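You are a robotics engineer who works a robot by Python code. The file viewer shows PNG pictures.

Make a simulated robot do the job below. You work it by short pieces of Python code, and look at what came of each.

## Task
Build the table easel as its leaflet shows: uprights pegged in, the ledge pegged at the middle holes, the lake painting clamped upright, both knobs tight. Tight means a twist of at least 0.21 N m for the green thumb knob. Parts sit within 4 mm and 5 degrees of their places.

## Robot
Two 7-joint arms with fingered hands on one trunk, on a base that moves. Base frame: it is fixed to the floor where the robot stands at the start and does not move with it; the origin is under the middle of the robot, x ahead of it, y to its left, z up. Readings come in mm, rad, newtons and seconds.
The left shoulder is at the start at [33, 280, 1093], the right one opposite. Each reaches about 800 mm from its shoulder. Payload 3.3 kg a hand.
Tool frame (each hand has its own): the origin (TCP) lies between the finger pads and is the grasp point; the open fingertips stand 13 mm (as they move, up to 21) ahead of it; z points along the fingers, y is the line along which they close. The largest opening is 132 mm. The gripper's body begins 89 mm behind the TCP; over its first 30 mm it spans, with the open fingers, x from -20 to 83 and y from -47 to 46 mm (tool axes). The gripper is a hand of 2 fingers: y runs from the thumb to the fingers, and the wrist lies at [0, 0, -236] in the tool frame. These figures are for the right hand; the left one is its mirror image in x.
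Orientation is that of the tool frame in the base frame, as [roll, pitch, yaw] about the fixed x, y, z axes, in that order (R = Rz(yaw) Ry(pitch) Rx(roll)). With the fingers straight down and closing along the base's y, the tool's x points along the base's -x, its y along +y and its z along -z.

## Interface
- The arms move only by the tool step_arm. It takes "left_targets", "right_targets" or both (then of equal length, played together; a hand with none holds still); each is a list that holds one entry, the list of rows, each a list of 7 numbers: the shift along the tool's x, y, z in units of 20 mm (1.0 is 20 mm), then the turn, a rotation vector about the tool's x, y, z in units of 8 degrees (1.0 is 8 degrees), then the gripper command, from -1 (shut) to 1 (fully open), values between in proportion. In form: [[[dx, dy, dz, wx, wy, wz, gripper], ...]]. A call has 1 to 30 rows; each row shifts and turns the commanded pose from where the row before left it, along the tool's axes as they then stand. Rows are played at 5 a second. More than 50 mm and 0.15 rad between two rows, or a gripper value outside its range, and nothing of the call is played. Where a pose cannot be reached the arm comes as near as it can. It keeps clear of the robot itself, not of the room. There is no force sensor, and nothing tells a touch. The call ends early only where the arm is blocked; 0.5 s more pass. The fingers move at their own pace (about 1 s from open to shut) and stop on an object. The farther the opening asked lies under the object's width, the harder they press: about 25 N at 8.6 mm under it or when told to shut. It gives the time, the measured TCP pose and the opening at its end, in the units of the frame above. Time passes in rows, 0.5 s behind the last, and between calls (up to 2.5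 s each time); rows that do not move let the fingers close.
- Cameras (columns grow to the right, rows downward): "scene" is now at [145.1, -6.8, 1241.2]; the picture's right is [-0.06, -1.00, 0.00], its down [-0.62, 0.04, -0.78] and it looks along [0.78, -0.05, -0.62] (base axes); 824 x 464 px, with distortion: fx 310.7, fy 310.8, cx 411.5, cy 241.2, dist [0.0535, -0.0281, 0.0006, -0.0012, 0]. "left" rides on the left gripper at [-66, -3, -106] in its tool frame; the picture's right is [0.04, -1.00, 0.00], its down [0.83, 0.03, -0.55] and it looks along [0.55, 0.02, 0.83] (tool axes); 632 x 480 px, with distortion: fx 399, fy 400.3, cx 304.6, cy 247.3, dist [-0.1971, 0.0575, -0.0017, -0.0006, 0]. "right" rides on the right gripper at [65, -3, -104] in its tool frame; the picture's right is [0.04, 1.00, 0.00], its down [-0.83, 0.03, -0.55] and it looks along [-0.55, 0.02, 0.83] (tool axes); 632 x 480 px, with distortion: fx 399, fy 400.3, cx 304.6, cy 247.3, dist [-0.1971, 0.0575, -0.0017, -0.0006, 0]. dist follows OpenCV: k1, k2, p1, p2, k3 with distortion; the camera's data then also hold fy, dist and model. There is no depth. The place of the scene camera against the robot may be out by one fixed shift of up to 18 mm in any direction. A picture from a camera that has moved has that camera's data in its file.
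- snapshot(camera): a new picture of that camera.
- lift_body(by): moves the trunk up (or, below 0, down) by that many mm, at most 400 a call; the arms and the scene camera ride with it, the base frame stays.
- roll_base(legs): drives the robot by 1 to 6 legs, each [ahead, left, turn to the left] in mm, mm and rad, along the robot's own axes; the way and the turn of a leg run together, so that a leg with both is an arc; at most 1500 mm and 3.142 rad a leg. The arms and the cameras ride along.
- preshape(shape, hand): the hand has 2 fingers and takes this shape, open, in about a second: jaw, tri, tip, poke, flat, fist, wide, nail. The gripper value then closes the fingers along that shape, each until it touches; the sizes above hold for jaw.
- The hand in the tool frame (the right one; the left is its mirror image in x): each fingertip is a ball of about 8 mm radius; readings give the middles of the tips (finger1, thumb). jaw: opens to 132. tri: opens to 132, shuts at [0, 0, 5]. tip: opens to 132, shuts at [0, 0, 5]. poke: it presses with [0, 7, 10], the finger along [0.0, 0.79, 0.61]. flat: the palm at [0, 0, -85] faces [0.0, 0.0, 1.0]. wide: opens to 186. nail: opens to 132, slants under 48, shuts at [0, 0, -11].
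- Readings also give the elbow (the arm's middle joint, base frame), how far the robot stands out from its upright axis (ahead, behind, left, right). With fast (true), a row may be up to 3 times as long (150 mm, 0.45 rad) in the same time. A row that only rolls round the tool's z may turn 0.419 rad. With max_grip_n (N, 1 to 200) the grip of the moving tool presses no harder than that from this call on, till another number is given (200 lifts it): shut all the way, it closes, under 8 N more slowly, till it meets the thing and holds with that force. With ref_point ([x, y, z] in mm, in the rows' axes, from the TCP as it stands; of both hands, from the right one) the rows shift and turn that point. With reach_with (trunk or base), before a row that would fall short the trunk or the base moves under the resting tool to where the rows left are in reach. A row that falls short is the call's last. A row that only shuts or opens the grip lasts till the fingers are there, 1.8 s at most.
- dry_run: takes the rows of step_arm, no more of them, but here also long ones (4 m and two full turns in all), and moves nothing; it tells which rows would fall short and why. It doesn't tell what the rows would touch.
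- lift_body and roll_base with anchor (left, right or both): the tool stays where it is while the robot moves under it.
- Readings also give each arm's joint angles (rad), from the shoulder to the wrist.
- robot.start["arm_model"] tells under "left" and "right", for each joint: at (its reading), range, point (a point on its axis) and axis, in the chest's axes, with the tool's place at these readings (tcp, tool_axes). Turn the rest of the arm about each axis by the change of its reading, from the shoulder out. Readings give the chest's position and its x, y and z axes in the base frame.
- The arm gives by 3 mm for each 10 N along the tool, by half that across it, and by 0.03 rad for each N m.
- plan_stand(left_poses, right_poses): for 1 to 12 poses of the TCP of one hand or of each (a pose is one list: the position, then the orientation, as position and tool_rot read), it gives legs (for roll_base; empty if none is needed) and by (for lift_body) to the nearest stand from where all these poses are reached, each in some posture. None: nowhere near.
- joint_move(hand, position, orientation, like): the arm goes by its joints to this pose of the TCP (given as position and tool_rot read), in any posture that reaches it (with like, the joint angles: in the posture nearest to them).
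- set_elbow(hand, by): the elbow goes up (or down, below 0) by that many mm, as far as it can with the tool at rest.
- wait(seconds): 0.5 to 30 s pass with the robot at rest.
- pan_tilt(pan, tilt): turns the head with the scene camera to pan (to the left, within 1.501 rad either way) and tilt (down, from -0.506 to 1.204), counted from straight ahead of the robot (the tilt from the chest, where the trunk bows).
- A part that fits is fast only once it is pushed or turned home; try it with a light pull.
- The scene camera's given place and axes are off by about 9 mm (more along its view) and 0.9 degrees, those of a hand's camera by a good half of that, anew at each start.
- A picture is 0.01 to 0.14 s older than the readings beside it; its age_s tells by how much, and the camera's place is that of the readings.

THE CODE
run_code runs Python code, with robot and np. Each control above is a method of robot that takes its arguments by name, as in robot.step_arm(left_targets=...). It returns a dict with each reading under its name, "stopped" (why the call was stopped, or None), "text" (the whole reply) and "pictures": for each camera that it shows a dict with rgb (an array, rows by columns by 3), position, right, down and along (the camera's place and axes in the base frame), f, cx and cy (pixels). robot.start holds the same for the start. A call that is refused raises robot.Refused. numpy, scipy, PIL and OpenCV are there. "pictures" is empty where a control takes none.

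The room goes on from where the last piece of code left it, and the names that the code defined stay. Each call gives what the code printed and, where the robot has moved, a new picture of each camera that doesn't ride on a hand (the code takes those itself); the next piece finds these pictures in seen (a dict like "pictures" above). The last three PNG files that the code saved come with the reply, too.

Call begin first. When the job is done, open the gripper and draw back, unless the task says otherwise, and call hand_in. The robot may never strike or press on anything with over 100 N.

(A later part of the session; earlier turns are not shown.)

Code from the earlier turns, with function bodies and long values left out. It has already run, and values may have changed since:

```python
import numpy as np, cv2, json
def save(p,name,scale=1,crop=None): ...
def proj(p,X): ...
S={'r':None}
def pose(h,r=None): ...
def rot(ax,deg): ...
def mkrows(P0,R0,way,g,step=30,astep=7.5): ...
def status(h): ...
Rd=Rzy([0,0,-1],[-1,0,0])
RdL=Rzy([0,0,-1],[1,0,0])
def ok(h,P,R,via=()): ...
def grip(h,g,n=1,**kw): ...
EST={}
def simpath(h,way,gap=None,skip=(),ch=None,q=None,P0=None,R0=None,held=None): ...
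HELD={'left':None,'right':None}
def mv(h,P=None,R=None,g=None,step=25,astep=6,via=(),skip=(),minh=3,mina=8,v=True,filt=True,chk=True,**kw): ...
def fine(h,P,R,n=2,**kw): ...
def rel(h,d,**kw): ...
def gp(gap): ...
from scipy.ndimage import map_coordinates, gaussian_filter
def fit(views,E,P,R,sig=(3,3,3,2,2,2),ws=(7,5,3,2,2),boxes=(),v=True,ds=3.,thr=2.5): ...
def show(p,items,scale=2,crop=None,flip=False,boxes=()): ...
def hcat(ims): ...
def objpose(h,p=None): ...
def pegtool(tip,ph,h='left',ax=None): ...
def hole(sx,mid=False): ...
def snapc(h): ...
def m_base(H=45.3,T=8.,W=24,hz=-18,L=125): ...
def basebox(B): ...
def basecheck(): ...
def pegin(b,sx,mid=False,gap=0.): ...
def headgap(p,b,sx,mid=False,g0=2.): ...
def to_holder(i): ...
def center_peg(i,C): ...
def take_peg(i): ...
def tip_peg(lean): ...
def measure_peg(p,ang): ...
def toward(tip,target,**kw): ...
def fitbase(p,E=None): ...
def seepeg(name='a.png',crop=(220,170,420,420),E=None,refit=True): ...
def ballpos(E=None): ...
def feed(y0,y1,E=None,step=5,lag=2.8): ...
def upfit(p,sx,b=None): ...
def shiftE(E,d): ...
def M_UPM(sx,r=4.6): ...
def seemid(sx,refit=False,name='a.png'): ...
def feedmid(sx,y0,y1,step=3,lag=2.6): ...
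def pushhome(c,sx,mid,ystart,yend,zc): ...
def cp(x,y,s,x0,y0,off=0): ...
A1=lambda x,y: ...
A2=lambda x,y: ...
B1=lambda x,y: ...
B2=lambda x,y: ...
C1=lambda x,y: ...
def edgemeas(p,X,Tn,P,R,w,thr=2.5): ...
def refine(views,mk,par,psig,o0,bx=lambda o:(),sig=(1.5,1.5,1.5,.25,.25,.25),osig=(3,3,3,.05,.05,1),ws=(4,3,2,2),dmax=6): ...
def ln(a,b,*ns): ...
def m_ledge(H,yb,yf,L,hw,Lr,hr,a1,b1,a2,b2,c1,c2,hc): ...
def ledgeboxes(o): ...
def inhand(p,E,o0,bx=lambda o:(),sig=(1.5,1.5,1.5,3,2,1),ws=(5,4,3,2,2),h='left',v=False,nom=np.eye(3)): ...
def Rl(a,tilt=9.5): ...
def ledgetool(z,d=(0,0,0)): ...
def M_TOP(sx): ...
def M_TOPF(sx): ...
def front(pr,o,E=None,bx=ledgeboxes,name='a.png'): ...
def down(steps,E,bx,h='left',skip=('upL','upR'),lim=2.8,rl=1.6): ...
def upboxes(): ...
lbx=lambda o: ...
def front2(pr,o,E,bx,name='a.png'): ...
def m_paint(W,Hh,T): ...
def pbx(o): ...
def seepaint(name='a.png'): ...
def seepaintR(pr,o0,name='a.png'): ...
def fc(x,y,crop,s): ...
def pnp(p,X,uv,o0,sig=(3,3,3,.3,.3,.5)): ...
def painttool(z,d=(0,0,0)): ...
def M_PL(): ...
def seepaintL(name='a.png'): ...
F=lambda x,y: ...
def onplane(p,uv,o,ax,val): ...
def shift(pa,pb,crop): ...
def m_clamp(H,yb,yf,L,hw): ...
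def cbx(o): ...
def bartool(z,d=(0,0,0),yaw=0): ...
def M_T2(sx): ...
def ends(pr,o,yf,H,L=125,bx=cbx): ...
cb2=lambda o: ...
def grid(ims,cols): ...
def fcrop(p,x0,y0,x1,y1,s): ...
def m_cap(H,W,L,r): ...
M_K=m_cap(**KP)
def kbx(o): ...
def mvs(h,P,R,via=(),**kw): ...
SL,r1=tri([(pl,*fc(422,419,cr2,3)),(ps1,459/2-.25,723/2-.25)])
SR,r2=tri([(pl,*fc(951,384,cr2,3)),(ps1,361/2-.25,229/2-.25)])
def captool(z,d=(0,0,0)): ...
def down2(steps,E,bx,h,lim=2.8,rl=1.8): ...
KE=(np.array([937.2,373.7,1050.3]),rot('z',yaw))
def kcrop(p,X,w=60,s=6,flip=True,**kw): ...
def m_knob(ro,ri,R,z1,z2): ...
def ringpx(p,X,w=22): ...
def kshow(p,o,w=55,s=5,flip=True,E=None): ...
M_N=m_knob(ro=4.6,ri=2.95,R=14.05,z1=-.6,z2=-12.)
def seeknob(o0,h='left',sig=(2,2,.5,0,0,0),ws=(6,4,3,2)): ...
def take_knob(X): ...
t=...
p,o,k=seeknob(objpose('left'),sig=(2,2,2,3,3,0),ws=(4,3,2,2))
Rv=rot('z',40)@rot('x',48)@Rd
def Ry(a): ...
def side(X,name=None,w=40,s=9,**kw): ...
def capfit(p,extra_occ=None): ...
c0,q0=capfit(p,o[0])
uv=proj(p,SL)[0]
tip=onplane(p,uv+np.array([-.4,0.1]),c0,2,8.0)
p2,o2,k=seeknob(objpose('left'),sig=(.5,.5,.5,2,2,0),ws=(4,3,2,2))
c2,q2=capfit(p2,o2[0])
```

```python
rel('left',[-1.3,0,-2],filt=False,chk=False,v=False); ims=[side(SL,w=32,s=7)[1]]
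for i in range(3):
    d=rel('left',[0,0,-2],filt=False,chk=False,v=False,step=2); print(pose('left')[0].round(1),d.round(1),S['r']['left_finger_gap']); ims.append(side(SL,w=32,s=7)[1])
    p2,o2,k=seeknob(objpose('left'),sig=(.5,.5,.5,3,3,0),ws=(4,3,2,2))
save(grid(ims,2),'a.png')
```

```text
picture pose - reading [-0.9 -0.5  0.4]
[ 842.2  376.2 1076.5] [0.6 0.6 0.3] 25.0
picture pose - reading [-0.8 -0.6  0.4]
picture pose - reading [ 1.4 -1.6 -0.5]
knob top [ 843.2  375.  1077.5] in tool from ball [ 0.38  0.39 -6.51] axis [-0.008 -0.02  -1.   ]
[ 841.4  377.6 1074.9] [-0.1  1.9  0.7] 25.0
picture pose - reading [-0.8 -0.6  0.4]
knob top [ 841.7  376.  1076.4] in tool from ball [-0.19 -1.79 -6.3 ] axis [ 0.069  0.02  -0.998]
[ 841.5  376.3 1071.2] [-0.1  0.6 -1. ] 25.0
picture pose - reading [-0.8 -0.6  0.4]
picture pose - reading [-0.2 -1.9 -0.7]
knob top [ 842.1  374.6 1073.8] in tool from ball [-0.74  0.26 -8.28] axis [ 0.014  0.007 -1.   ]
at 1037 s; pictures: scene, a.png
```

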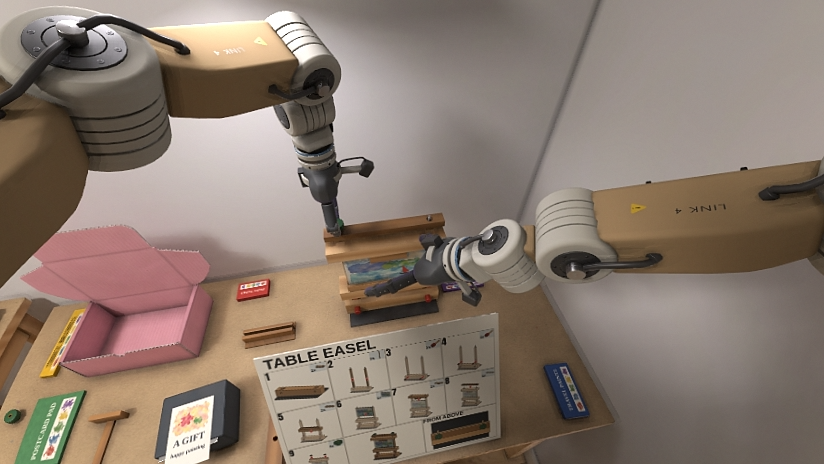

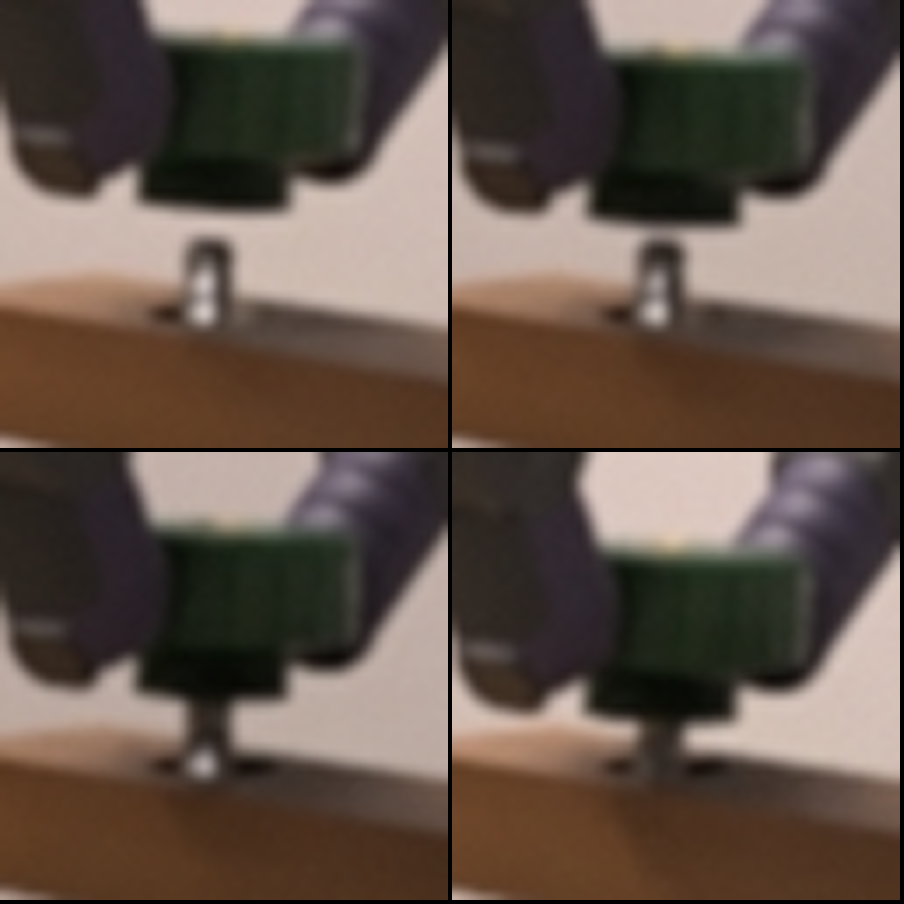

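```python
def green_top(pr,X):
    # height of the knob's top edge and of the collar's lower edge, from the side camera (mm, table frame)
    zs=np.arange(1046,1090,.1); d=np.r_[X[:2],1065]-pr['position']; d[2]=0; d/=np.linalg.norm(d); n=np.array([-d[1],d[0],0])
    im=gaussian_filter(pr['rgb'].astype(float),(.5,.5,0)); out=[]
    g=0
    for off in (-4,-2,0,2,4):
        uv=proj(pr,np.c_[np.tile((np.r_[X[:2],0]+off*n-14*d)[:2],(len(zs),1)),zs]); c=np.stack([map_coordinates(im[...,i],[uv[:,1],uv[:,0]],order=1) for i in range(3)],1); g=g+c/5
    lum=g.sum(1); gr=np.gradient(gaussian_filter(lum,2)); k=(zs>1060); j=np.argmax(np.where(k,gr,0))
    w=np.clip(gr[j-8:j+9]-gr[j]*.5,0,None); return round(float((w*zs[j-8:j+9]).sum()/w.sum()),2)
ims=[]
for i in range(4):
    if i: d=rel('left',[0,0,-1],filt=False,chk=False,v=False,step=2)
    pr,im=side(SL,w=32,s=7); ims.append(im); print(pose('left')[0].round(1),'cmd z',EST['left'][0][2].round(1),'knob top',green_top(pr,SL),S['r']['left_finger_gap'])
save(grid(ims,2),'a.png')
```

```text
picture pose - reading [-0.8 -0.6  0.4]
[ 841.5  376.3 1071.2] cmd z 1072.2 knob top 1074.75 25.0
picture pose - reading [-1.  -0.5  0.4]
[ 841.8  376.6 1070.8] cmd z 1071.2 knob top 1074.48 25.0
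picture pose - reading [-1.  -0.6  0.4]
[ 840.8  376.7 1069. ] cmd z 1070.2 knob top 1073.08 25.0
picture pose - reading [-0.9 -0.6  0.3]
[ 841.2  375.6 1070. ] cmd z 1069.2 knob top 1073.06 25.0
at 1038 s; pictures: scene, a.png
```

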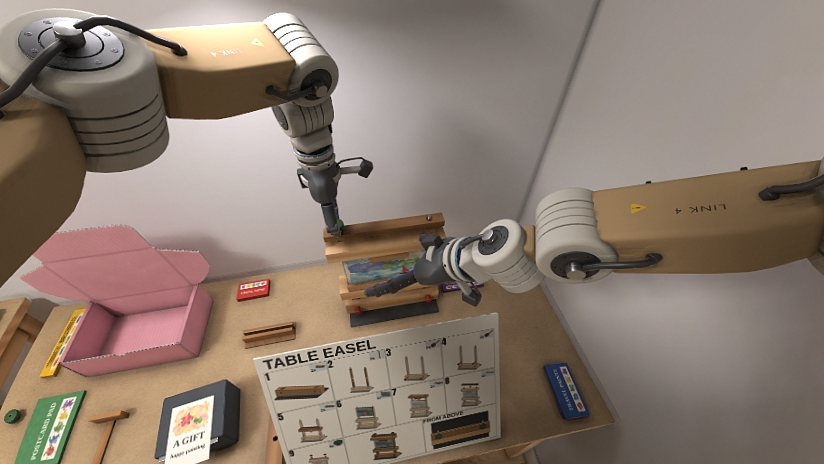

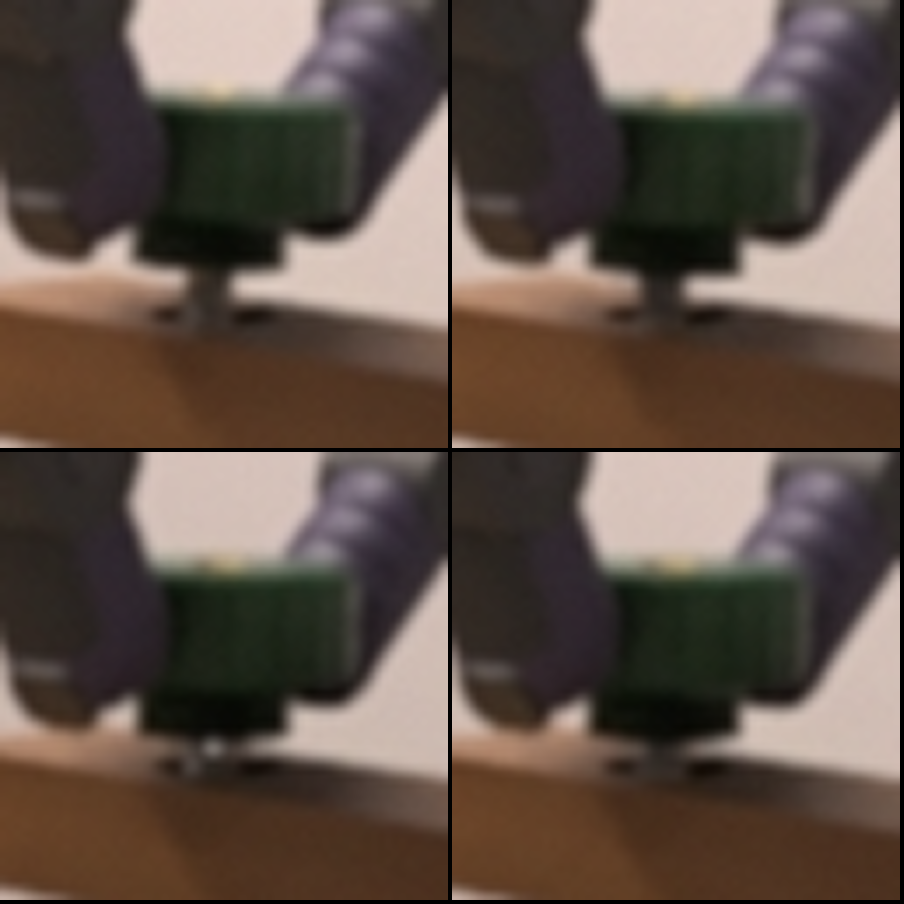

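```python
def flute(p,o):
    # phase of the 18 flutes about the vertical, table frame, mod 20 degrees
    th=np.arange(0,360,1.); im=gaussian_filter(p['rgb'].astype(float),(.5,.5,0)); P,R=p['poses']['left']
    cam=np.degrees(np.arctan2(*(p['position']-o[0])[[1,0]])); k=np.abs((th-cam+180)%360-180)<=50; th=th[k]
    X=lambda r,z:np.c_[r*np.cos(np.radians(th)),r*np.sin(np.radians(th)),np.full(len(th),z)]+o[0]
    v=0
    for z in (-1.3,-1.7,-2.1):
        uv=proj(p,X(14.2,z)); v=v+map_coordinates(im[...,1],[uv[:,1],uv[:,0]],order=1)
    a=(th-cam+180)%360-180; v=v-np.polyval(np.polyfit(a,v,3),a); c=(v*np.cos(np.radians(a)*1.8)**2*np.exp(1j*18*np.radians(th))).sum()
    ph=np.degrees(np.angle(c))/18; yawh=np.degrees(np.arctan2(R[1,1],R[0,1])); return round(ph%20,1),round((ph-yawh)%20,1),round(abs(c))
YAW=[90.]
def look(X,tag=''):
    p=snapc('left'); P,R=p['poses']['left']; q=dict(p); q['occ']=np.c_[p['occ'][:,:3],p['occ'][:,3]-4]
    o0=(P+R@KOFF[0],np.eye(3)); o=fit([q],M_N,*o0,sig=(1,1,1,.0,.0,0),ws=(4,3,2,2),v=False,ds=2.); k=R.T@(o[0]-P)
    pr,im=side(X,w=32,s=6); print(tag,'yaw',YAW[0],'P',pose('left')[0].round(1),'cmdz',EST['left'][0][2].round(1),'gap',S['r']['left_finger_gap'],'knob in tool',(k-[0,0,5]).round(1),'flute',flute(p,o),'top',green_top(pr,X))
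    KOFF[0]=k; return hcat([im,kshow(p,o,w=64,s=3)]),p,o
KOFF=[np.array([0,0,-2.5])]
def roll(a,dz=0):
    P,R=EST['left'][:2]; YAW[0]+=a; return mv('left',P+[0,0,dz],rot('z',a)@R,filt=False,chk=False,v=False,astep=7.5)
import builtins
_print=print
def snapq(h,_s=snapc):
    import io,contextlib
    with contextlib.redirect_stdout(io.StringIO()): return _s(h)
snapc0=snapc; snapc=snapq
rel('left',[0,0,-1],filt=False,chk=False,v=False)
ims=[look(SL)[0]]
for i in range(3):
    roll(-45); ims.append(look(SL)[0])
save(grid(ims,2),'a.png')
```

```text
yaw 90.0 P [ 841.5  375.2 1069.7] cmdz 1068.2 gap 25.0 knob in tool [-0.2  0.1 -7.8] flute (np.float64(15.8), np.float64(5.4), 164) top 1072.84
 yaw 45.0 P [ 841.7  375.5 1070. ] cmdz 1068.2 gap 25.0 knob in tool [-0.5  0.  -8. ] flute (np.float64(7.9), np.float64(2.7), 102) top 1072.66
 yaw 0.0 P [ 841.7  375.1 1069.6] cmdz 1068.2 gap 25.0 knob in tool [-0.5  0.  -8.5] flute (np.float64(2.3), np.float64(2.0), 349) top 1074.13
 yaw -45.0 P [ 842.3  376.  1068.5] cmdz 1068.2 gap 25.0 knob in tool [-0.5  0.  -8.5] flute (np.float64(1.5), np.float64(6.1), 479) top 1085.89
at 1044 s; pictures: scene, a.png
```

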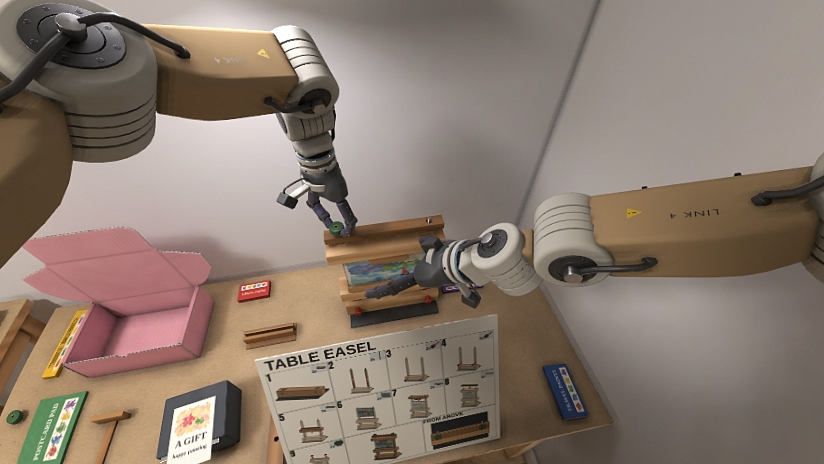

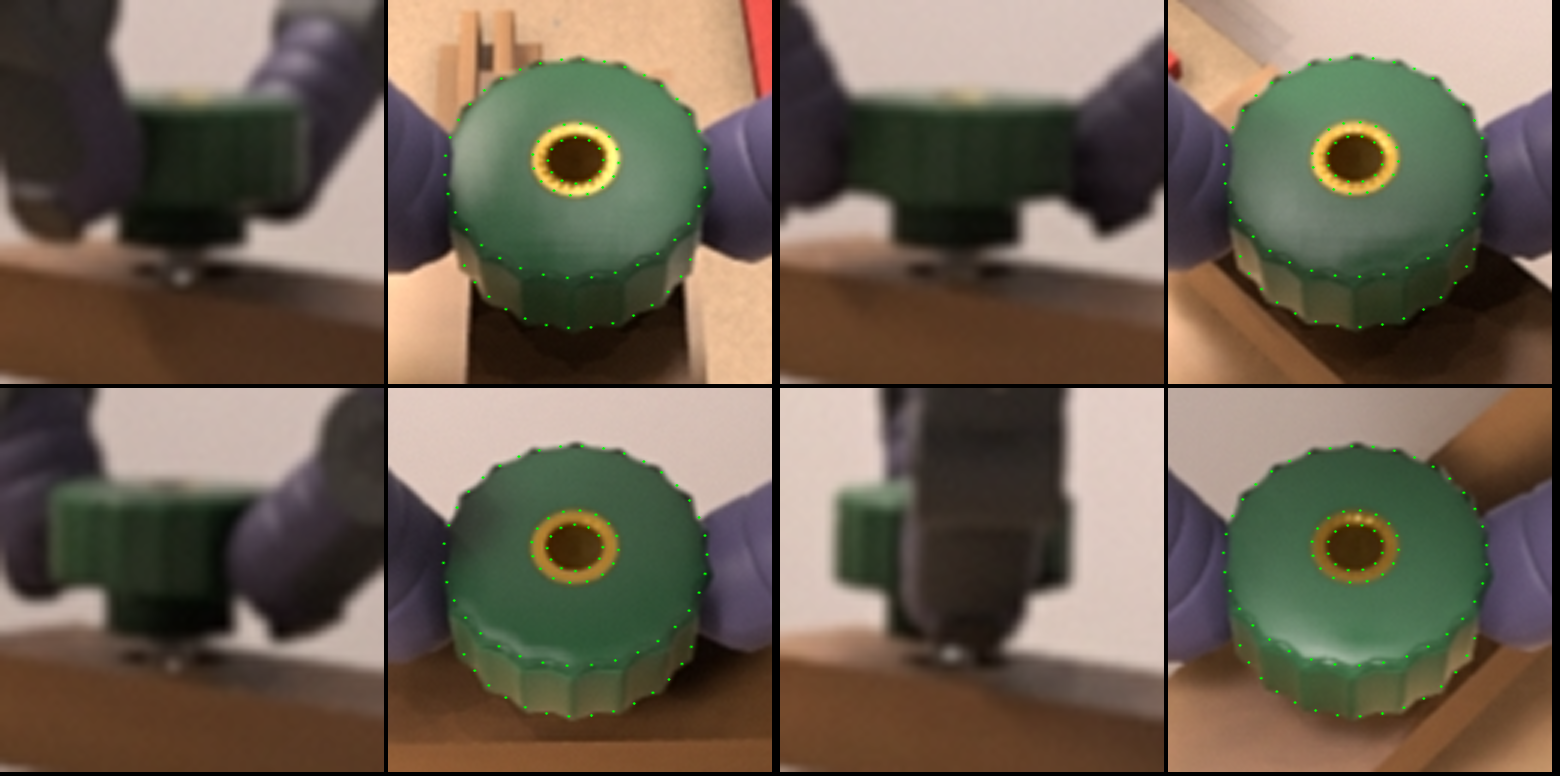

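```python
ims=[]
for i in range(3):
    roll(-45,-0.1); ims.append(look(SL)[0])
roll(-40,-0.1); ims.append(look(SL)[0]); print(S['r']['left_joint angles'])
save(grid(ims,2),'a.png')
```

```text
yaw -90.0 P [ 842.3  376.1 1068.6] cmdz 1068.1 gap 25.0 knob in tool [-0.3  0.1 -8.1] flute (np.float64(18.5), np.float64(8.4), 323) top 1072.52
 yaw -135.0 P [ 842.   375.8 1068.5] cmdz 1068.0 gap 25.0 knob in tool [-0.2  0.1 -8.1] flute (np.float64(13.6), np.float64(8.7), 645) top 1072.34
 yaw -180.0 P [ 842.3  375.4 1068.4] cmdz 1067.9 gap 25.0 knob in tool [ 0.1 -0.2 -7.7] flute (np.float64(11.8), np.float64(11.7), 199) top 1072.88
 yaw -220.0 P [ 842.3  375.5 1068.3] cmdz 1067.8 gap 25.0 knob in tool [-0.1 -0.1 -7.7] flute (np.float64(13.5), np.float64(13.6), 238) top 1076.05
[1.784, 0.127, -2.334, 0.929, -1.072, 0.588, -2.578]
at 1051 s; pictures: scene, a.png
```

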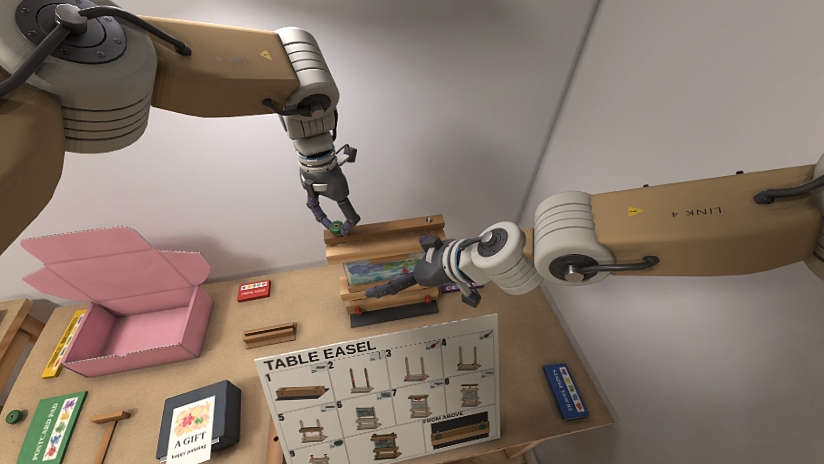

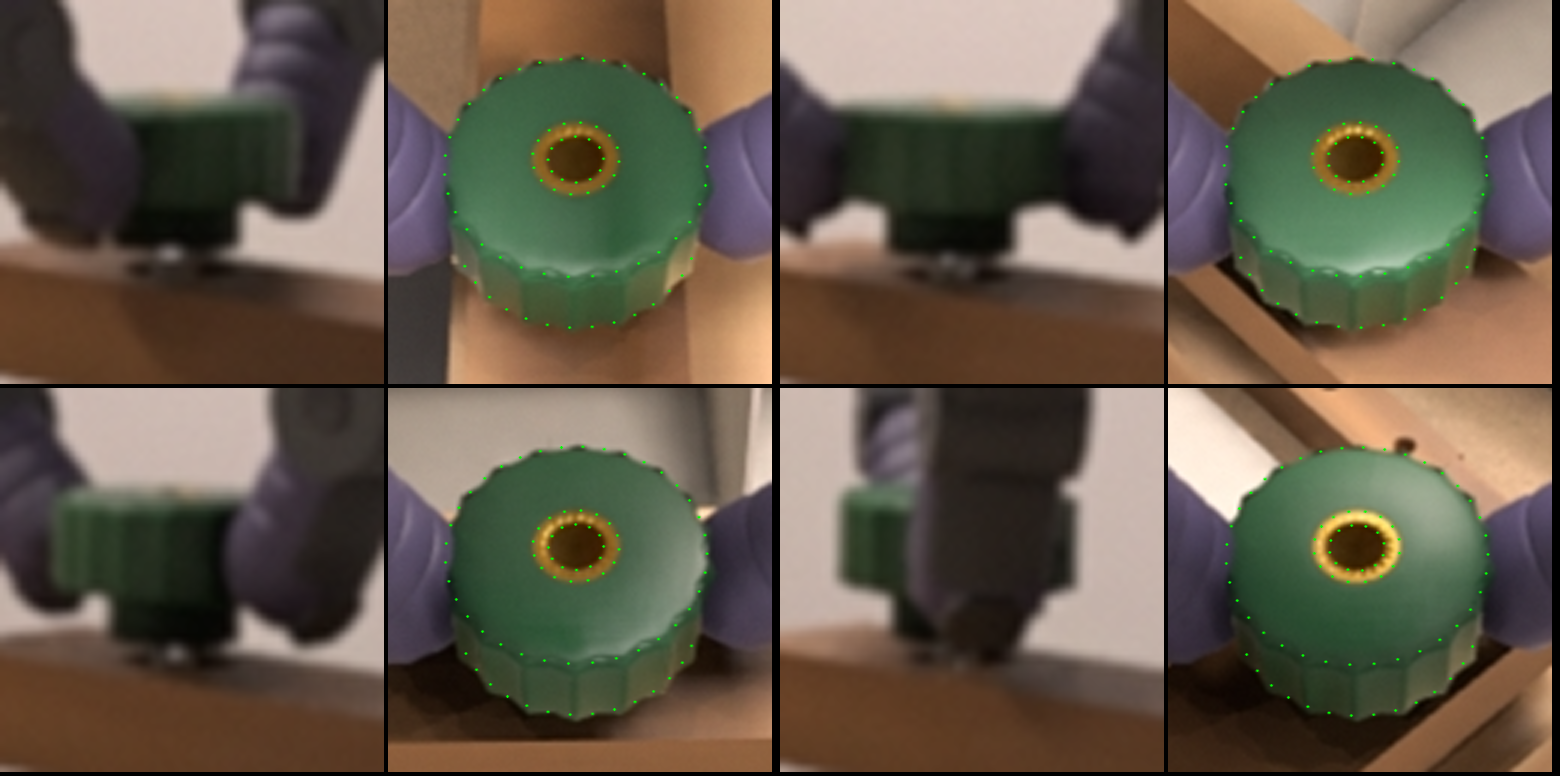

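```python
a=side(SL,w=32,s=7)[1]
d=rel('left',[0,0,3.0],filt=False,chk=False,v=False,step=2); print('pull',pose('left')[0].round(1),d.round(1))
b=side(SL,w=32,s=7)[1]
rel('left',[0,0,-1.5],filt=False,chk=False,v=False,step=2)
print(grip('left',gp(40))); HELD['left']=None
rel('left',[0,0,2],filt=False,chk=False,v=False,step=2)
roll(150); c=side(SL,w=32,s=7)[1]
roll(115); pr,e=side(SL,w=32,s=7); print(green_top(pr,SL),YAW)
save(grid([a,b,c,e],2),'a.png')
```

```text
pull [ 842.8  376.7 1069.6] [ 1.3  1.1 -1.2]
42.1
1071.07 [45.0]
at 1062 s; pictures: scene, a.png
```

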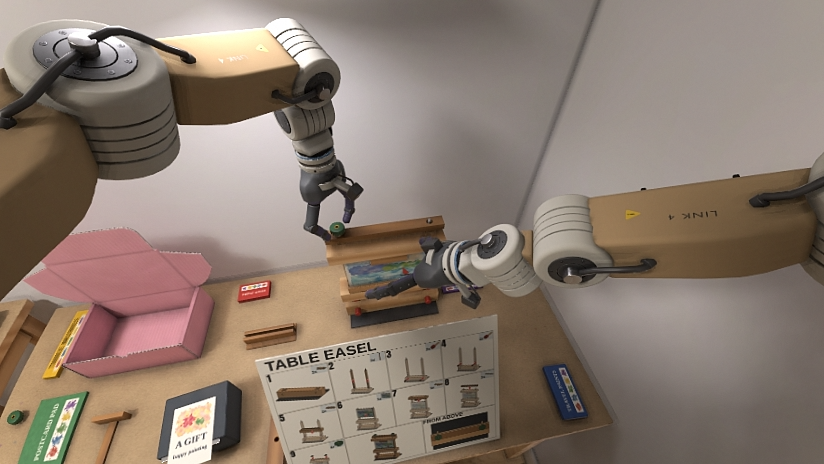

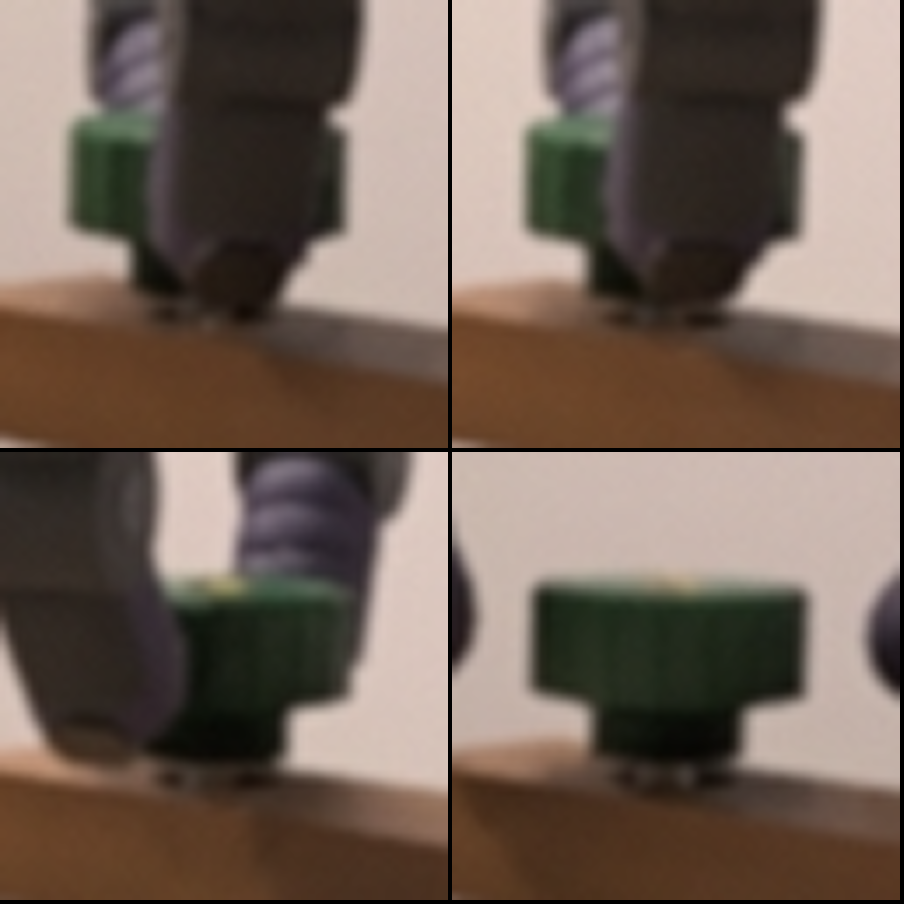

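```python
def flute(p,o):
    im=gaussian_filter(p['rgb'].astype(float),(.4,.4,0)); P,R=p['poses']['left']
    cam=np.degrees(np.arctan2(*(p['position']-o[0])[[1,0]])); a=np.arange(-50,50.1,.5); th=a+cam; v=0
    for z in np.arange(-4.5,-10,-.7):
        uv=proj(p,np.c_[14.5*np.cos(np.radians(th)),14.5*np.sin(np.radians(th)),np.full(len(th),z)]+o[0]); v=v+np.stack([map_coordinates(im[...,i],[uv[:,1],uv[:,0]],order=1) for i in range(3)],1)
    g=np.linalg.norm(np.gradient(gaussian_filter(np.log(v+20),(1.5,0)),axis=0),axis=1)**1.5; w=np.cos(np.radians(a)*1.8)**2; g=g-(g*w).sum()/w.sum()
    c=(g*w*np.exp(1j*18*np.radians(th))).sum(); ph=np.degrees(np.angle(c))/18; yawh=np.degrees(np.arctan2(R[1,1],R[0,1]))
    return float(round(ph%20,1)),float(round((ph-yawh+10)%20-10,1)),float(round(abs(c)/(np.abs(g)*w).sum(),2))
def regrip(X,ztop,depth=5.3,gn=200):
    o=(np.r_[X[:2],ztop],np.eye(3))
    for i in range(3):
        p,o,k=seeknob((o[0],np.eye(3)),sig=(2,2,2,0,0,0),ws=(5,3,2,2))
        if abs(k[0])<.45 and abs(k[1])<.45 and abs(k[2]+depth)<.8: break
        rel('left',EST['left'][1]@[k[0],k[1],k[2]+depth]*(1 if i==0 else .7),filt=False,chk=False,v=False,step=4)
    KOFF[0]=np.array([0,0,5-depth]); print('gap',grip('left',-1,n=2,max_grip_n=gn))
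roll(50); print(S['r']['left_joint angles'])
regrip(SL,1070)
ims=[look(SL)[0]]
for i in range(5):
    roll(-30,-0.15); ims.append(look(SL)[0])
save(grid(ims,2),'a.png')
```

```text
[1.653, 0.127, -1.991, 0.682, -1.367, 0.367, 2.632]
knob top [ 843.9  375.9 1072.8] in tool from ball [-0.21 -1.25 -5.7 ] axis [ 0.002 -0.003 -1.   ]
knob top [ 843.9  374.7 1072.2] in tool from ball [-0.63  0.01 -6.33] axis [ 0.001 -0.002 -1.   ]
knob top [ 843.9  374.8 1072.1] in tool from ball [-0.39  0.18 -5.72] axis [ 0.001 -0.002 -1.   ]
gap 24.8
 yaw 95.0 P [ 842.   375.2 1071.7] cmdz 1072.4 gap 24.8 knob in tool [ 0.8  0.2 -5.8] flute (8.8, -6.4, 0.59) top 1071.08
 yaw 65.0 P [ 842.4  373.8 1072. ] cmdz 1072.3 gap 24.8 knob in tool [ 0.5  0.1 -5.1] flute (0.9, -4.2, 0.61) top 1070.78
 yaw 35.0 P [ 842.8  373.9 1071.8] cmdz 1072.1 gap 24.8 knob in tool [ 0.5  0.1 -5.1] flute (11.1, -4.0, 0.63) top 1071.21
 yaw 5.0 P [ 842.9  373.8 1072.1] cmdz 1072.0 gap 24.7 knob in tool [ 0.4  0.1 -5.1] flute (1.1, -4.0, 0.62) top 1072.83
 yaw -25.0 P [ 842.8  374.  1072. ] cmdz 1071.8 gap 24.7 knob in tool [ 0.5  0.1 -4.8] flute (12.1, -3.2, 0.59) top 1070.01
 yaw -55.0 P [ 843.1  375.  1072.7] cmdz 1071.7 gap 24.7 knob in tool [ 0.6  0.2 -4.7] flute (3.2, -2.0, 0.57) top 1072.01
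at 1074 s; pictures: scene, a.png
```

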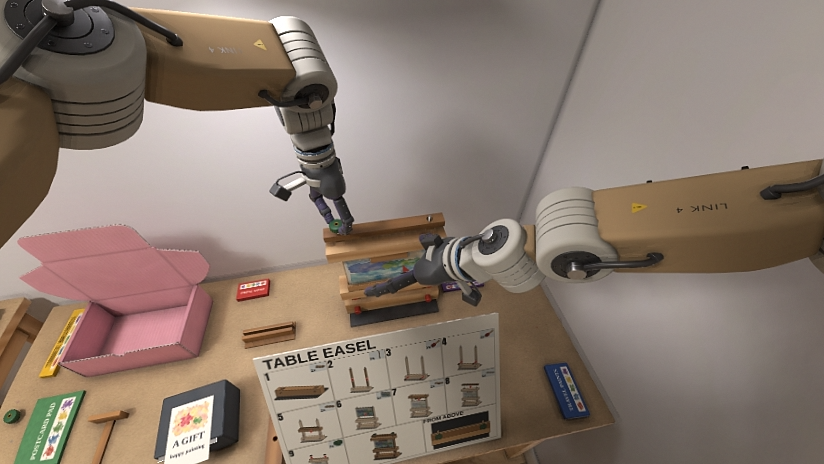

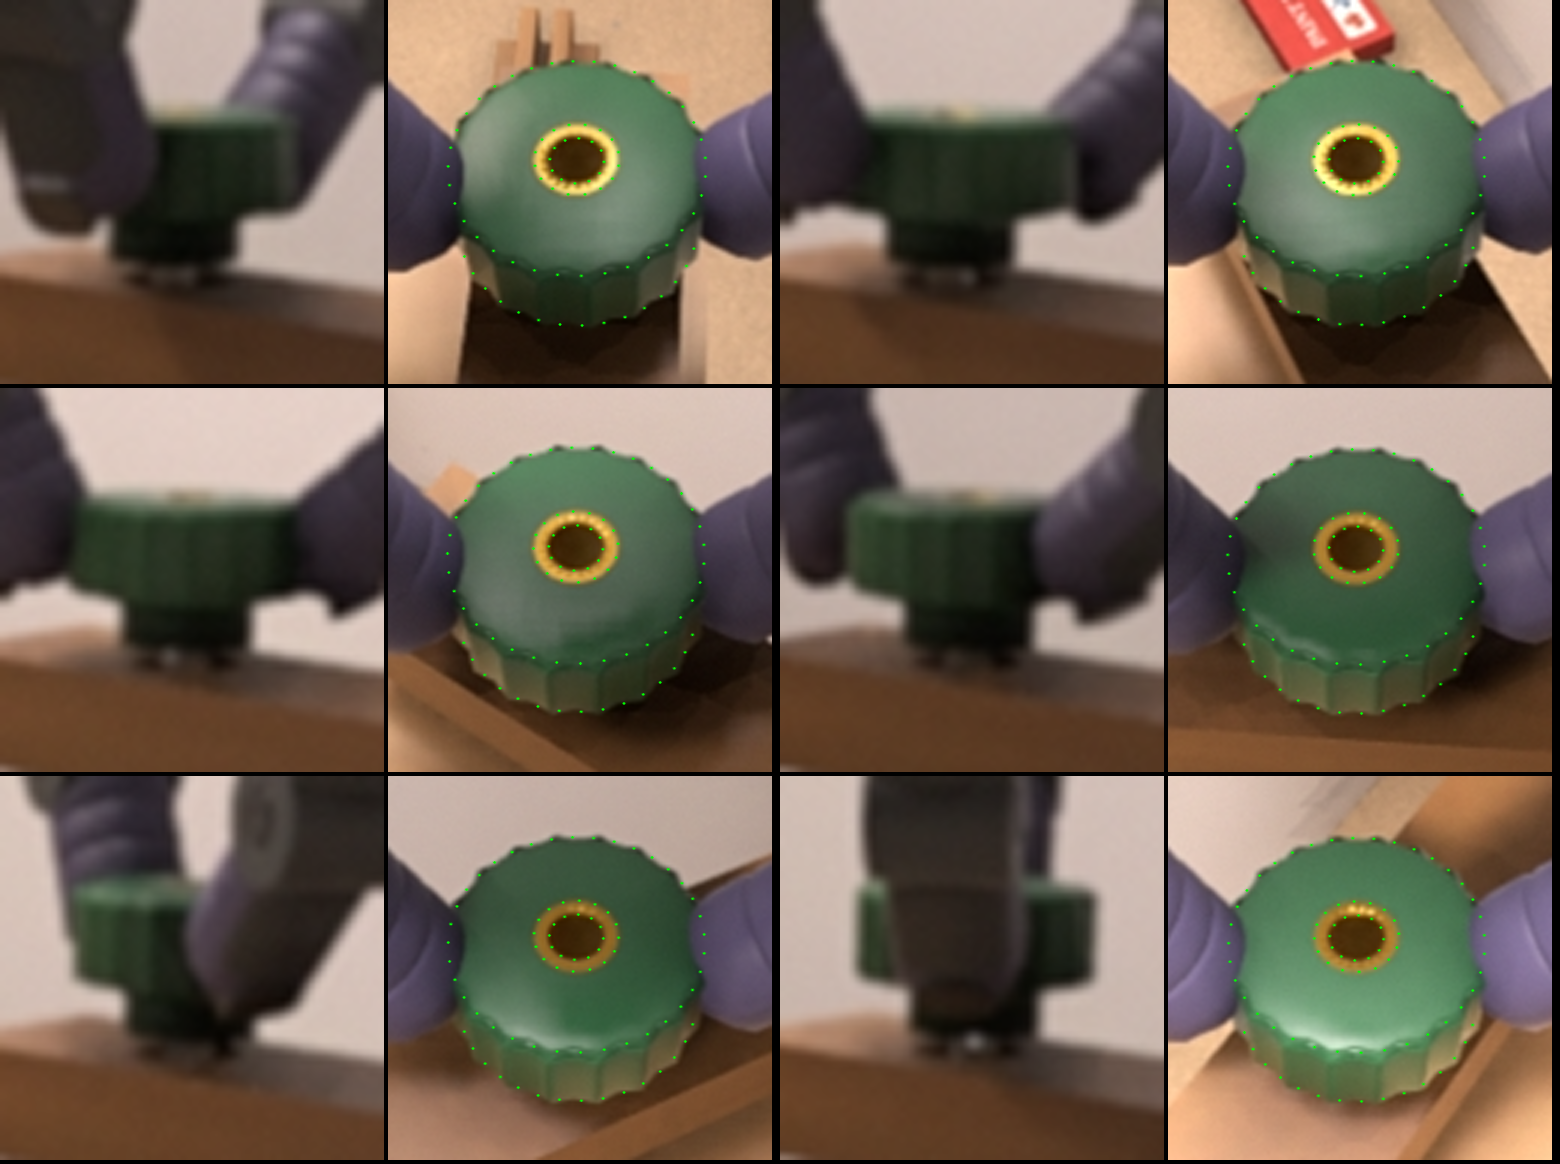

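```python
def restart(X,ztop,depth=7.0,gn=200,yaw=95):
    grip('left',gp(40),max_grip_n=200); roll(yaw-YAW[0]); regrip(X,ztop,depth,gn)
def stroke(X,step=20,n=15,lag=5,dzs=0.0035,yawmin=-225,pics=6):
    im,p,o=look(X); ims=[im]; f0=flute(p,o)[1]; tot=0; last=f0
    for i in range(n):
        if YAW[0]-step<yawmin: break
        roll(-step,-dzs*step); im,p,o=look(X); ims.append(im); f=flute(p,o)[1]; tot+=(f-last+4)%20-4; last=f
        if tot>lag: print('lag',tot); break
    save(grid(ims[-pics:],2),'a.png'); return tot
restart(SL,1071)
stroke(SL,step=15,n=22)
```

```text
knob top [ 843.5  375.8 1070.9] in tool from ball [-0.75  0.67 -5.21] axis [ 0. -0. -1.]
knob top [ 844.   374.8 1071.3] in tool from ball [-0.42 -0.03 -6.1 ] axis [ 0.    -0.004 -1.   ]
knob top [ 843.8  376.6 1072. ] in tool from ball [ 0.01 -0.59 -7.8 ] axis [ 0.002 -0.003 -1.   ]
gap 25.3
 yaw 95.0 P [ 844.6  375.6 1070.1] cmdz 1069.8 gap 25.3 knob in tool [ 0.5  0.7 -6.6] flute (5.2, -9.9, 0.55) top 1071.11
 yaw 80.0 P [ 843.1  375.1 1072.5] cmdz 1069.8 gap 24.8 knob in tool [ 0.5  0.7 -6.4] flute (9.8, 9.7, 0.6) top 1071.19
 yaw 65.0 P [ 843.1  375.4 1072.4] cmdz 1069.7 gap 24.8 knob in tool [ 0.7  0.9 -6.3] flute (14.2, 9.1, 0.61) top 1071.15
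 yaw 50.0 P [ 843.5  374.8 1072.4] cmdz 1069.7 gap 24.8 knob in tool [ 0.7  0.7 -6.4] flute (0.1, 9.7, 0.6) top 1071.08
 yaw 35.0 P [ 843.1  374.9 1072.3] cmdz 1069.6 gap 24.8 knob in tool [ 0.9  0.8 -6. ] flute (4.4, 9.3, 0.63) top 1070.94
 yaw 20.0 P [ 843.1  375.  1072.6] cmdz 1069.5 gap 24.8 knob in tool [ 0.7  0.9 -5.9] flute (9.4, 9.2, 0.63) top 1072.35
 yaw 5.0 P [ 843.1  374.9 1072.3] cmdz 1069.5 gap 24.8 knob in tool [ 0.9  0.9 -5.9] flute (14.5, 9.6, 0.63) top 1072.25
 yaw -10.0 P [ 843.5  375.  1072.2] cmdz 1069.4 gap 24.8 knob in tool [ 0.9  0.8 -6. ] flute (19.8, 9.7, 0.63) top 1072.59
 yaw -25.0 P [ 843.4  375.3 1072.2] cmdz 1069.4 gap 24.8 knob in tool [ 0.9  0.9 -6. ] flute (5.1, -9.9, 0.59) top 1069.54
 yaw -40.0 P [ 843.4  375.4 1072.4] cmdz 1069.3 gap 24.7 knob in tool [ 0.9  0.8 -5.8] flute (11.4, -8.8, 0.58) top 1069.22
 yaw -55.0 P [ 842.9  375.4 1072.3] cmdz 1069.3 gap 24.8 knob in tool [ 1.1  0.7 -5.5] flute (16.4, -8.7, 0.56) top 1070.16
 yaw -70.0 P [ 843.   375.6 1072.2] cmdz 1069.2 gap 24.8 knob in tool [ 1.2  0.7 -5.6] flute (1.4, -9.0, 0.55) top 1070.13
 yaw -85.0 P [ 842.9  374.5 1072.1] cmdz 1069.2 gap 24.8 knob in tool [ 1.3  0.6 -5.5] flute (5.6, -9.3, 0.51) top 1070.03
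 yaw -100.0 P [ 843.2  375.  1072.5] cmdz 1069.1 gap 24.7 knob in tool [ 1.2  0.5 -5. ] flute (10.4, -9.8, 0.54) top 1069.76
 yaw -115.0 P [ 843.1  375.3 1072.6] cmdz 1069.1 gap 24.7 knob in tool [ 1.5  0.5 -4.6] flute (15.8, -9.5, 0.57) top 1070.22
 yaw -130.0 P [ 843.5  374.9 1072.5] cmdz 1069.0 gap 24.5 knob in tool [ 1.8  0.5 -4.1] flute (0.8, -9.1, 0.55) top 1070.33
 yaw -145.0 P [ 843.4  374.9 1072.5] cmdz 1069.0 gap 24.5 knob in tool [ 1.7  0.4 -4.3] flute (6.6, -8.4, 0.52) top 1071.75
 yaw -160.0 P [ 843.6  374.4 1070.8] cmdz 1068.9 gap 24.5 knob in tool [ 2.   0.5 -3.7] flute (11.1, -8.9, 0.53) top 1070.48
 yaw -175.0 P [ 843.6  374.7 1070.8] cmdz 1068.9 gap 24.5 knob in tool [ 1.9  0.4 -4. ] flute (17.0, -8.0, 0.58) top 1071.91
 yaw -190.0 P [ 843.3  374.8 1070.7] cmdz 1068.8 gap 24.5 knob in tool [ 1.4  0.4 -4.7] flute (2.5, -7.8, 0.57) top 1072.14
 yaw -205.0 P [ 842.8  375.3 1071.2] cmdz 1068.8 gap 24.5 knob in tool [ 1.1  0.5 -5. ] flute (7.1, -8.0, 0.59) top 1069.32
 yaw -220.0 P [ 843.5  375.2 1070. ] cmdz 1068.7 gap 24.5 knob in tool [ 0.8  0.4 -5.5] flute (12.9, -7.2, 0.58) top 1077.79
at 1102 s; pictures: scene, a.png
```

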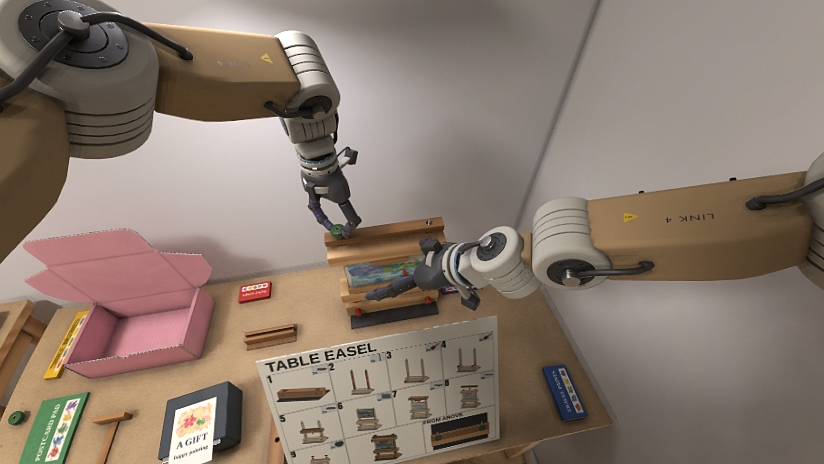

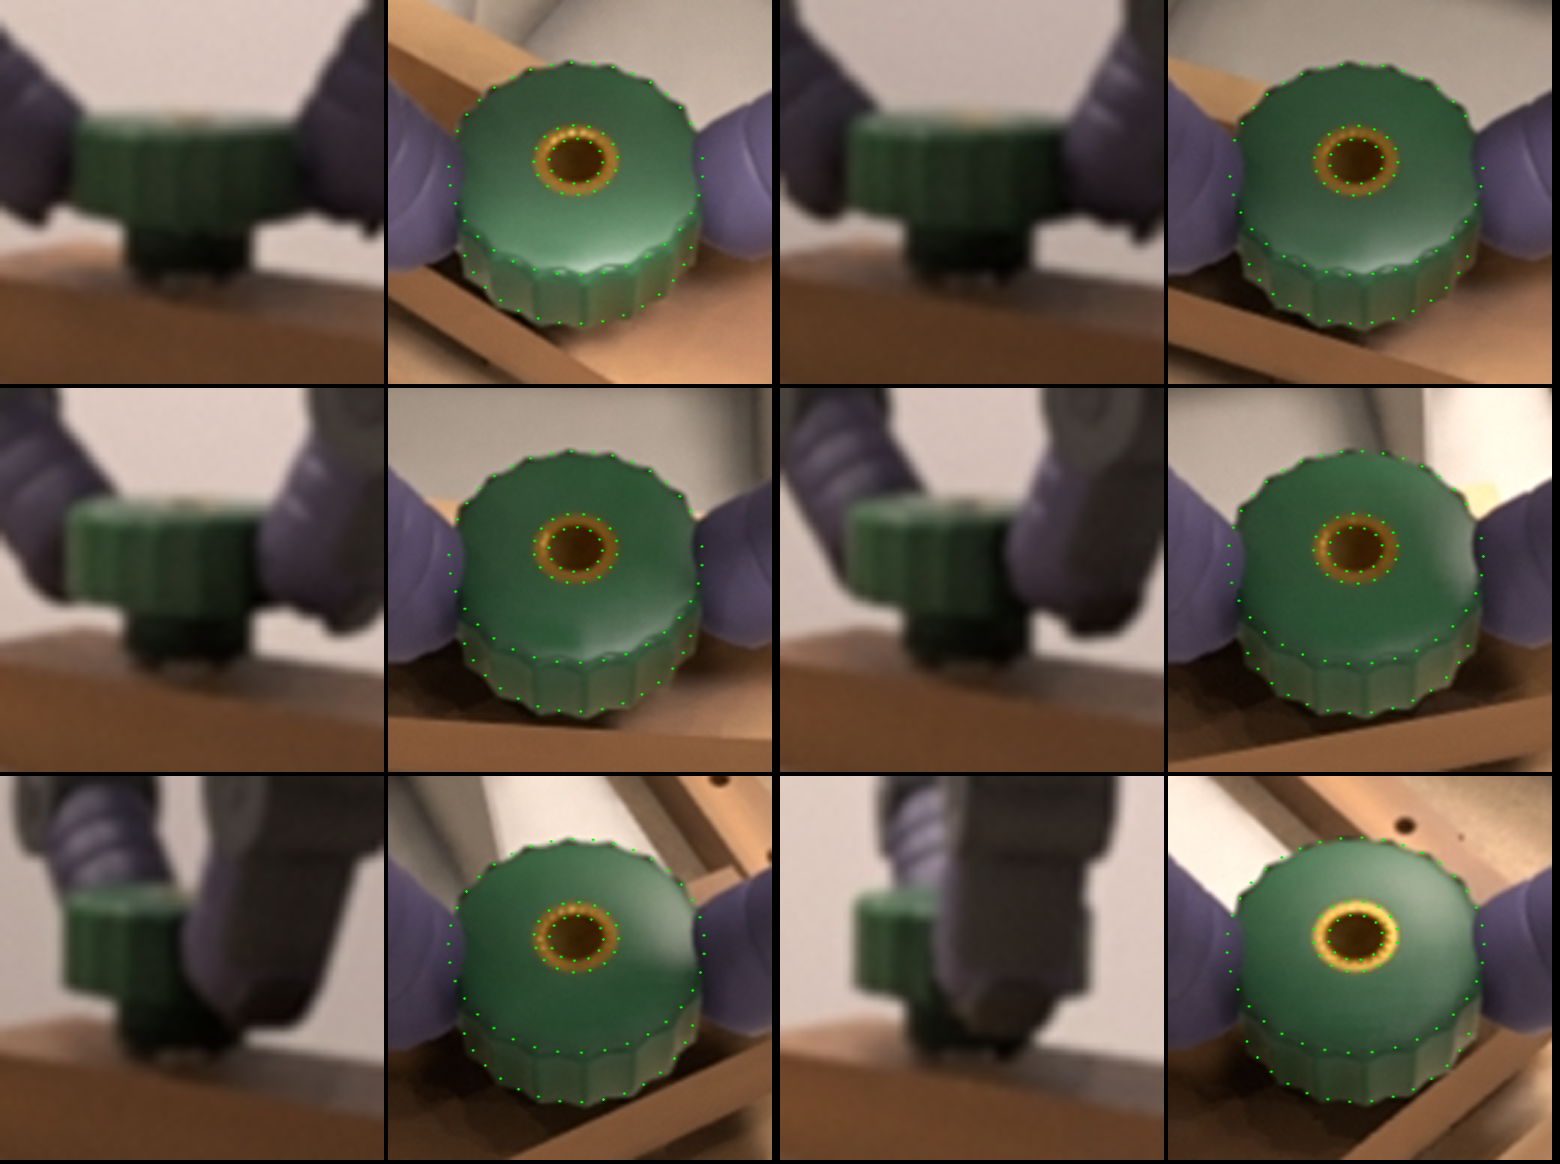

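```python
import inspect
print(YAW,SL,SR,KOFF)
status('left')
```

```text
[-220.0] [ 842.407  375.802 1058.123] [1031.889  371.284 1058.537] [array([ 0.832,  0.4  , -0.5  ])]
left P [ 843.5  375.2 1070. ] z [-0.001  0.002 -1.   ] y [-0.766  0.643  0.002] gap 24.5 q [1.763, 0.134, -2.297, 0.918, -1.089, 0.557, -2.594] elb [ 707.  206. 1434.]
at 1102 s; pictures: none, as the robot has not moved
```

```python
restart(SL,1070,depth=7.5)
t=stroke(SL,step=15,n=22); print(t)
```

```text
!! ['left hand out of reach, approached as far as the arm can: row 6 (row 6: joint 3, 7 at its end (1 is at the shoulder); short by 2.0 mm and 0.14 rad)']
left P [ 842.1  374.5 1069.7] z [ 0.004  0.01  -1.   ] y [-0.222  0.975  0.009] gap 41.3 q [1.854, 0.11, -2.524, 1.061, -0.824, 0.649, -3.023] elb [ 715.  204. 1452.]
Traceback (most recent call last):
  File "code230", line 1, in <module>
    restart(SL,1070,depth=7.5)
    ~~~~~~~^^^^^^^^^^^^^^^^^^^
  File "code228", line 2, in restart
    grip('left',gp(40),max_grip_n=200); roll(yaw-YAW[0]); regrip(X,ztop,depth,gn)
                                        ~~~~^^^^^^^^^^^^
  File "code224", line 19, in roll
    P,R=EST['left'][:2]; YAW[0]+=a; return mv('left',P+[0,0,dz],rot('z',a)@R,filt=False,chk=False,v=False,astep=7.5)
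                                           ~~^^^^^^^^^^^^^^^^^^^^^^^^^^^^^^^^^^^^^^^^^^^^^^^^^^^^^^^^^^^^^^^^^^^^^^^
  File "code31", line 38, in mv
    reset(h); status(h); raise Exception('move fell short')
                         ^^^^^^^^^^^^^^^^^^^^^^^^^^^^^^^^^^
Exception: move fell short
at 1105 s; pictures: scene
```

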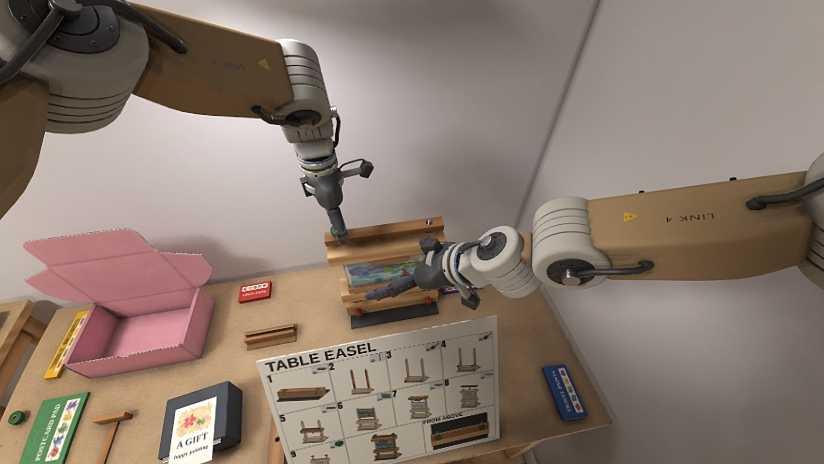

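```python
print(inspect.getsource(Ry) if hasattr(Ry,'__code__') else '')
print(Ry(90),EST['left'])
P,R=pose('left'); yaw=np.degrees(np.arctan2(R[1,1],R[0,1]))-360; print(yaw)
def roll(a,dz=0):
    P,R=EST['left'][:2]; YAW[0]+=a; n=int(np.ceil(abs(a)/90)) if a else 1
    via=[(P+[0,0,dz*i/n],rot('z',a*i/n)@R) for i in range(1,n)]
    return mv('left',P+[0,0,dz],rot('z',a)@R,via=via,filt=False,chk=False,v=False,astep=7.5)
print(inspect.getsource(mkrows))
```

```text
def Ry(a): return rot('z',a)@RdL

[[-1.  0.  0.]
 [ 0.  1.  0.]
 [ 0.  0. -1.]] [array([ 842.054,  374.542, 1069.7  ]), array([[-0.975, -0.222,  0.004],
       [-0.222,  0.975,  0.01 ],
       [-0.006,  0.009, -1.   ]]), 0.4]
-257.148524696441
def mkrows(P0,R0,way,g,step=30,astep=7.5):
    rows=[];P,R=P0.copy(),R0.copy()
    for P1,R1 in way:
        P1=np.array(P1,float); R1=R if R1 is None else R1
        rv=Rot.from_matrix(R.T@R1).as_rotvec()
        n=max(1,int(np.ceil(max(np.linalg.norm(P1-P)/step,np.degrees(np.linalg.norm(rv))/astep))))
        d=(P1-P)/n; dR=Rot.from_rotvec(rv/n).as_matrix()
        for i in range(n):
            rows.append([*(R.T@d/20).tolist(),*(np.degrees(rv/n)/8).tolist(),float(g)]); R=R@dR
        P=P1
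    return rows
at 1105 s; pictures: none, as the robot has not moved
```

```python
YAW[0]=-257.1
mv('left',[843.3,375.1,1070.5],Ry(-250),filt=False,chk=False,v=False); YAW[0]=-250
roll(345); status('left')
regrip(SL,1070,7.5); status('left')
im,p,o=look(SL); save(im,'a.png')
```

```text
left P [ 845.1  373.9 1071.3] z [-0.003 -0.001 -1.   ] y [-0.088  0.996 -0.001] gap 41.3 q [1.632, 0.112, -1.948, 0.651, -1.388, 0.325, 2.606] elb [ 726.  206. 1402.]
knob top [ 844.4  374.8 1070.6] in tool from ball [ 2.83  1.23 -4.79] axis [ 0.005 -0.001 -1.   ]
knob top [ 844.   374.7 1071.9] in tool from ball [-2.34  0.05 -7.47] axis [ 0.005  0.    -1.   ]
knob top [ 844.3  374.1 1070.6] in tool from ball [ 0.33  0.82 -7.45] axis [ 0.005 -0.002 -1.   ]
gap 24.7
left P [ 843.2  376.4 1069.3] z [-0.003 -0.001 -1.   ] y [-0.088  0.996 -0.001] gap 24.7 q [1.625, 0.112, -1.953, 0.639, -1.382, 0.328, 2.595] elb [ 724.  204. 1400.]
 yaw 95 P [ 843.2  376.4 1069.3] cmdz 1067.7 gap 24.7 knob in tool [ 0.2  0.4 -7.9] flute (11.9, -3.1, 0.5) top 1070.48
at 1121 s; pictures: scene, a.png
```

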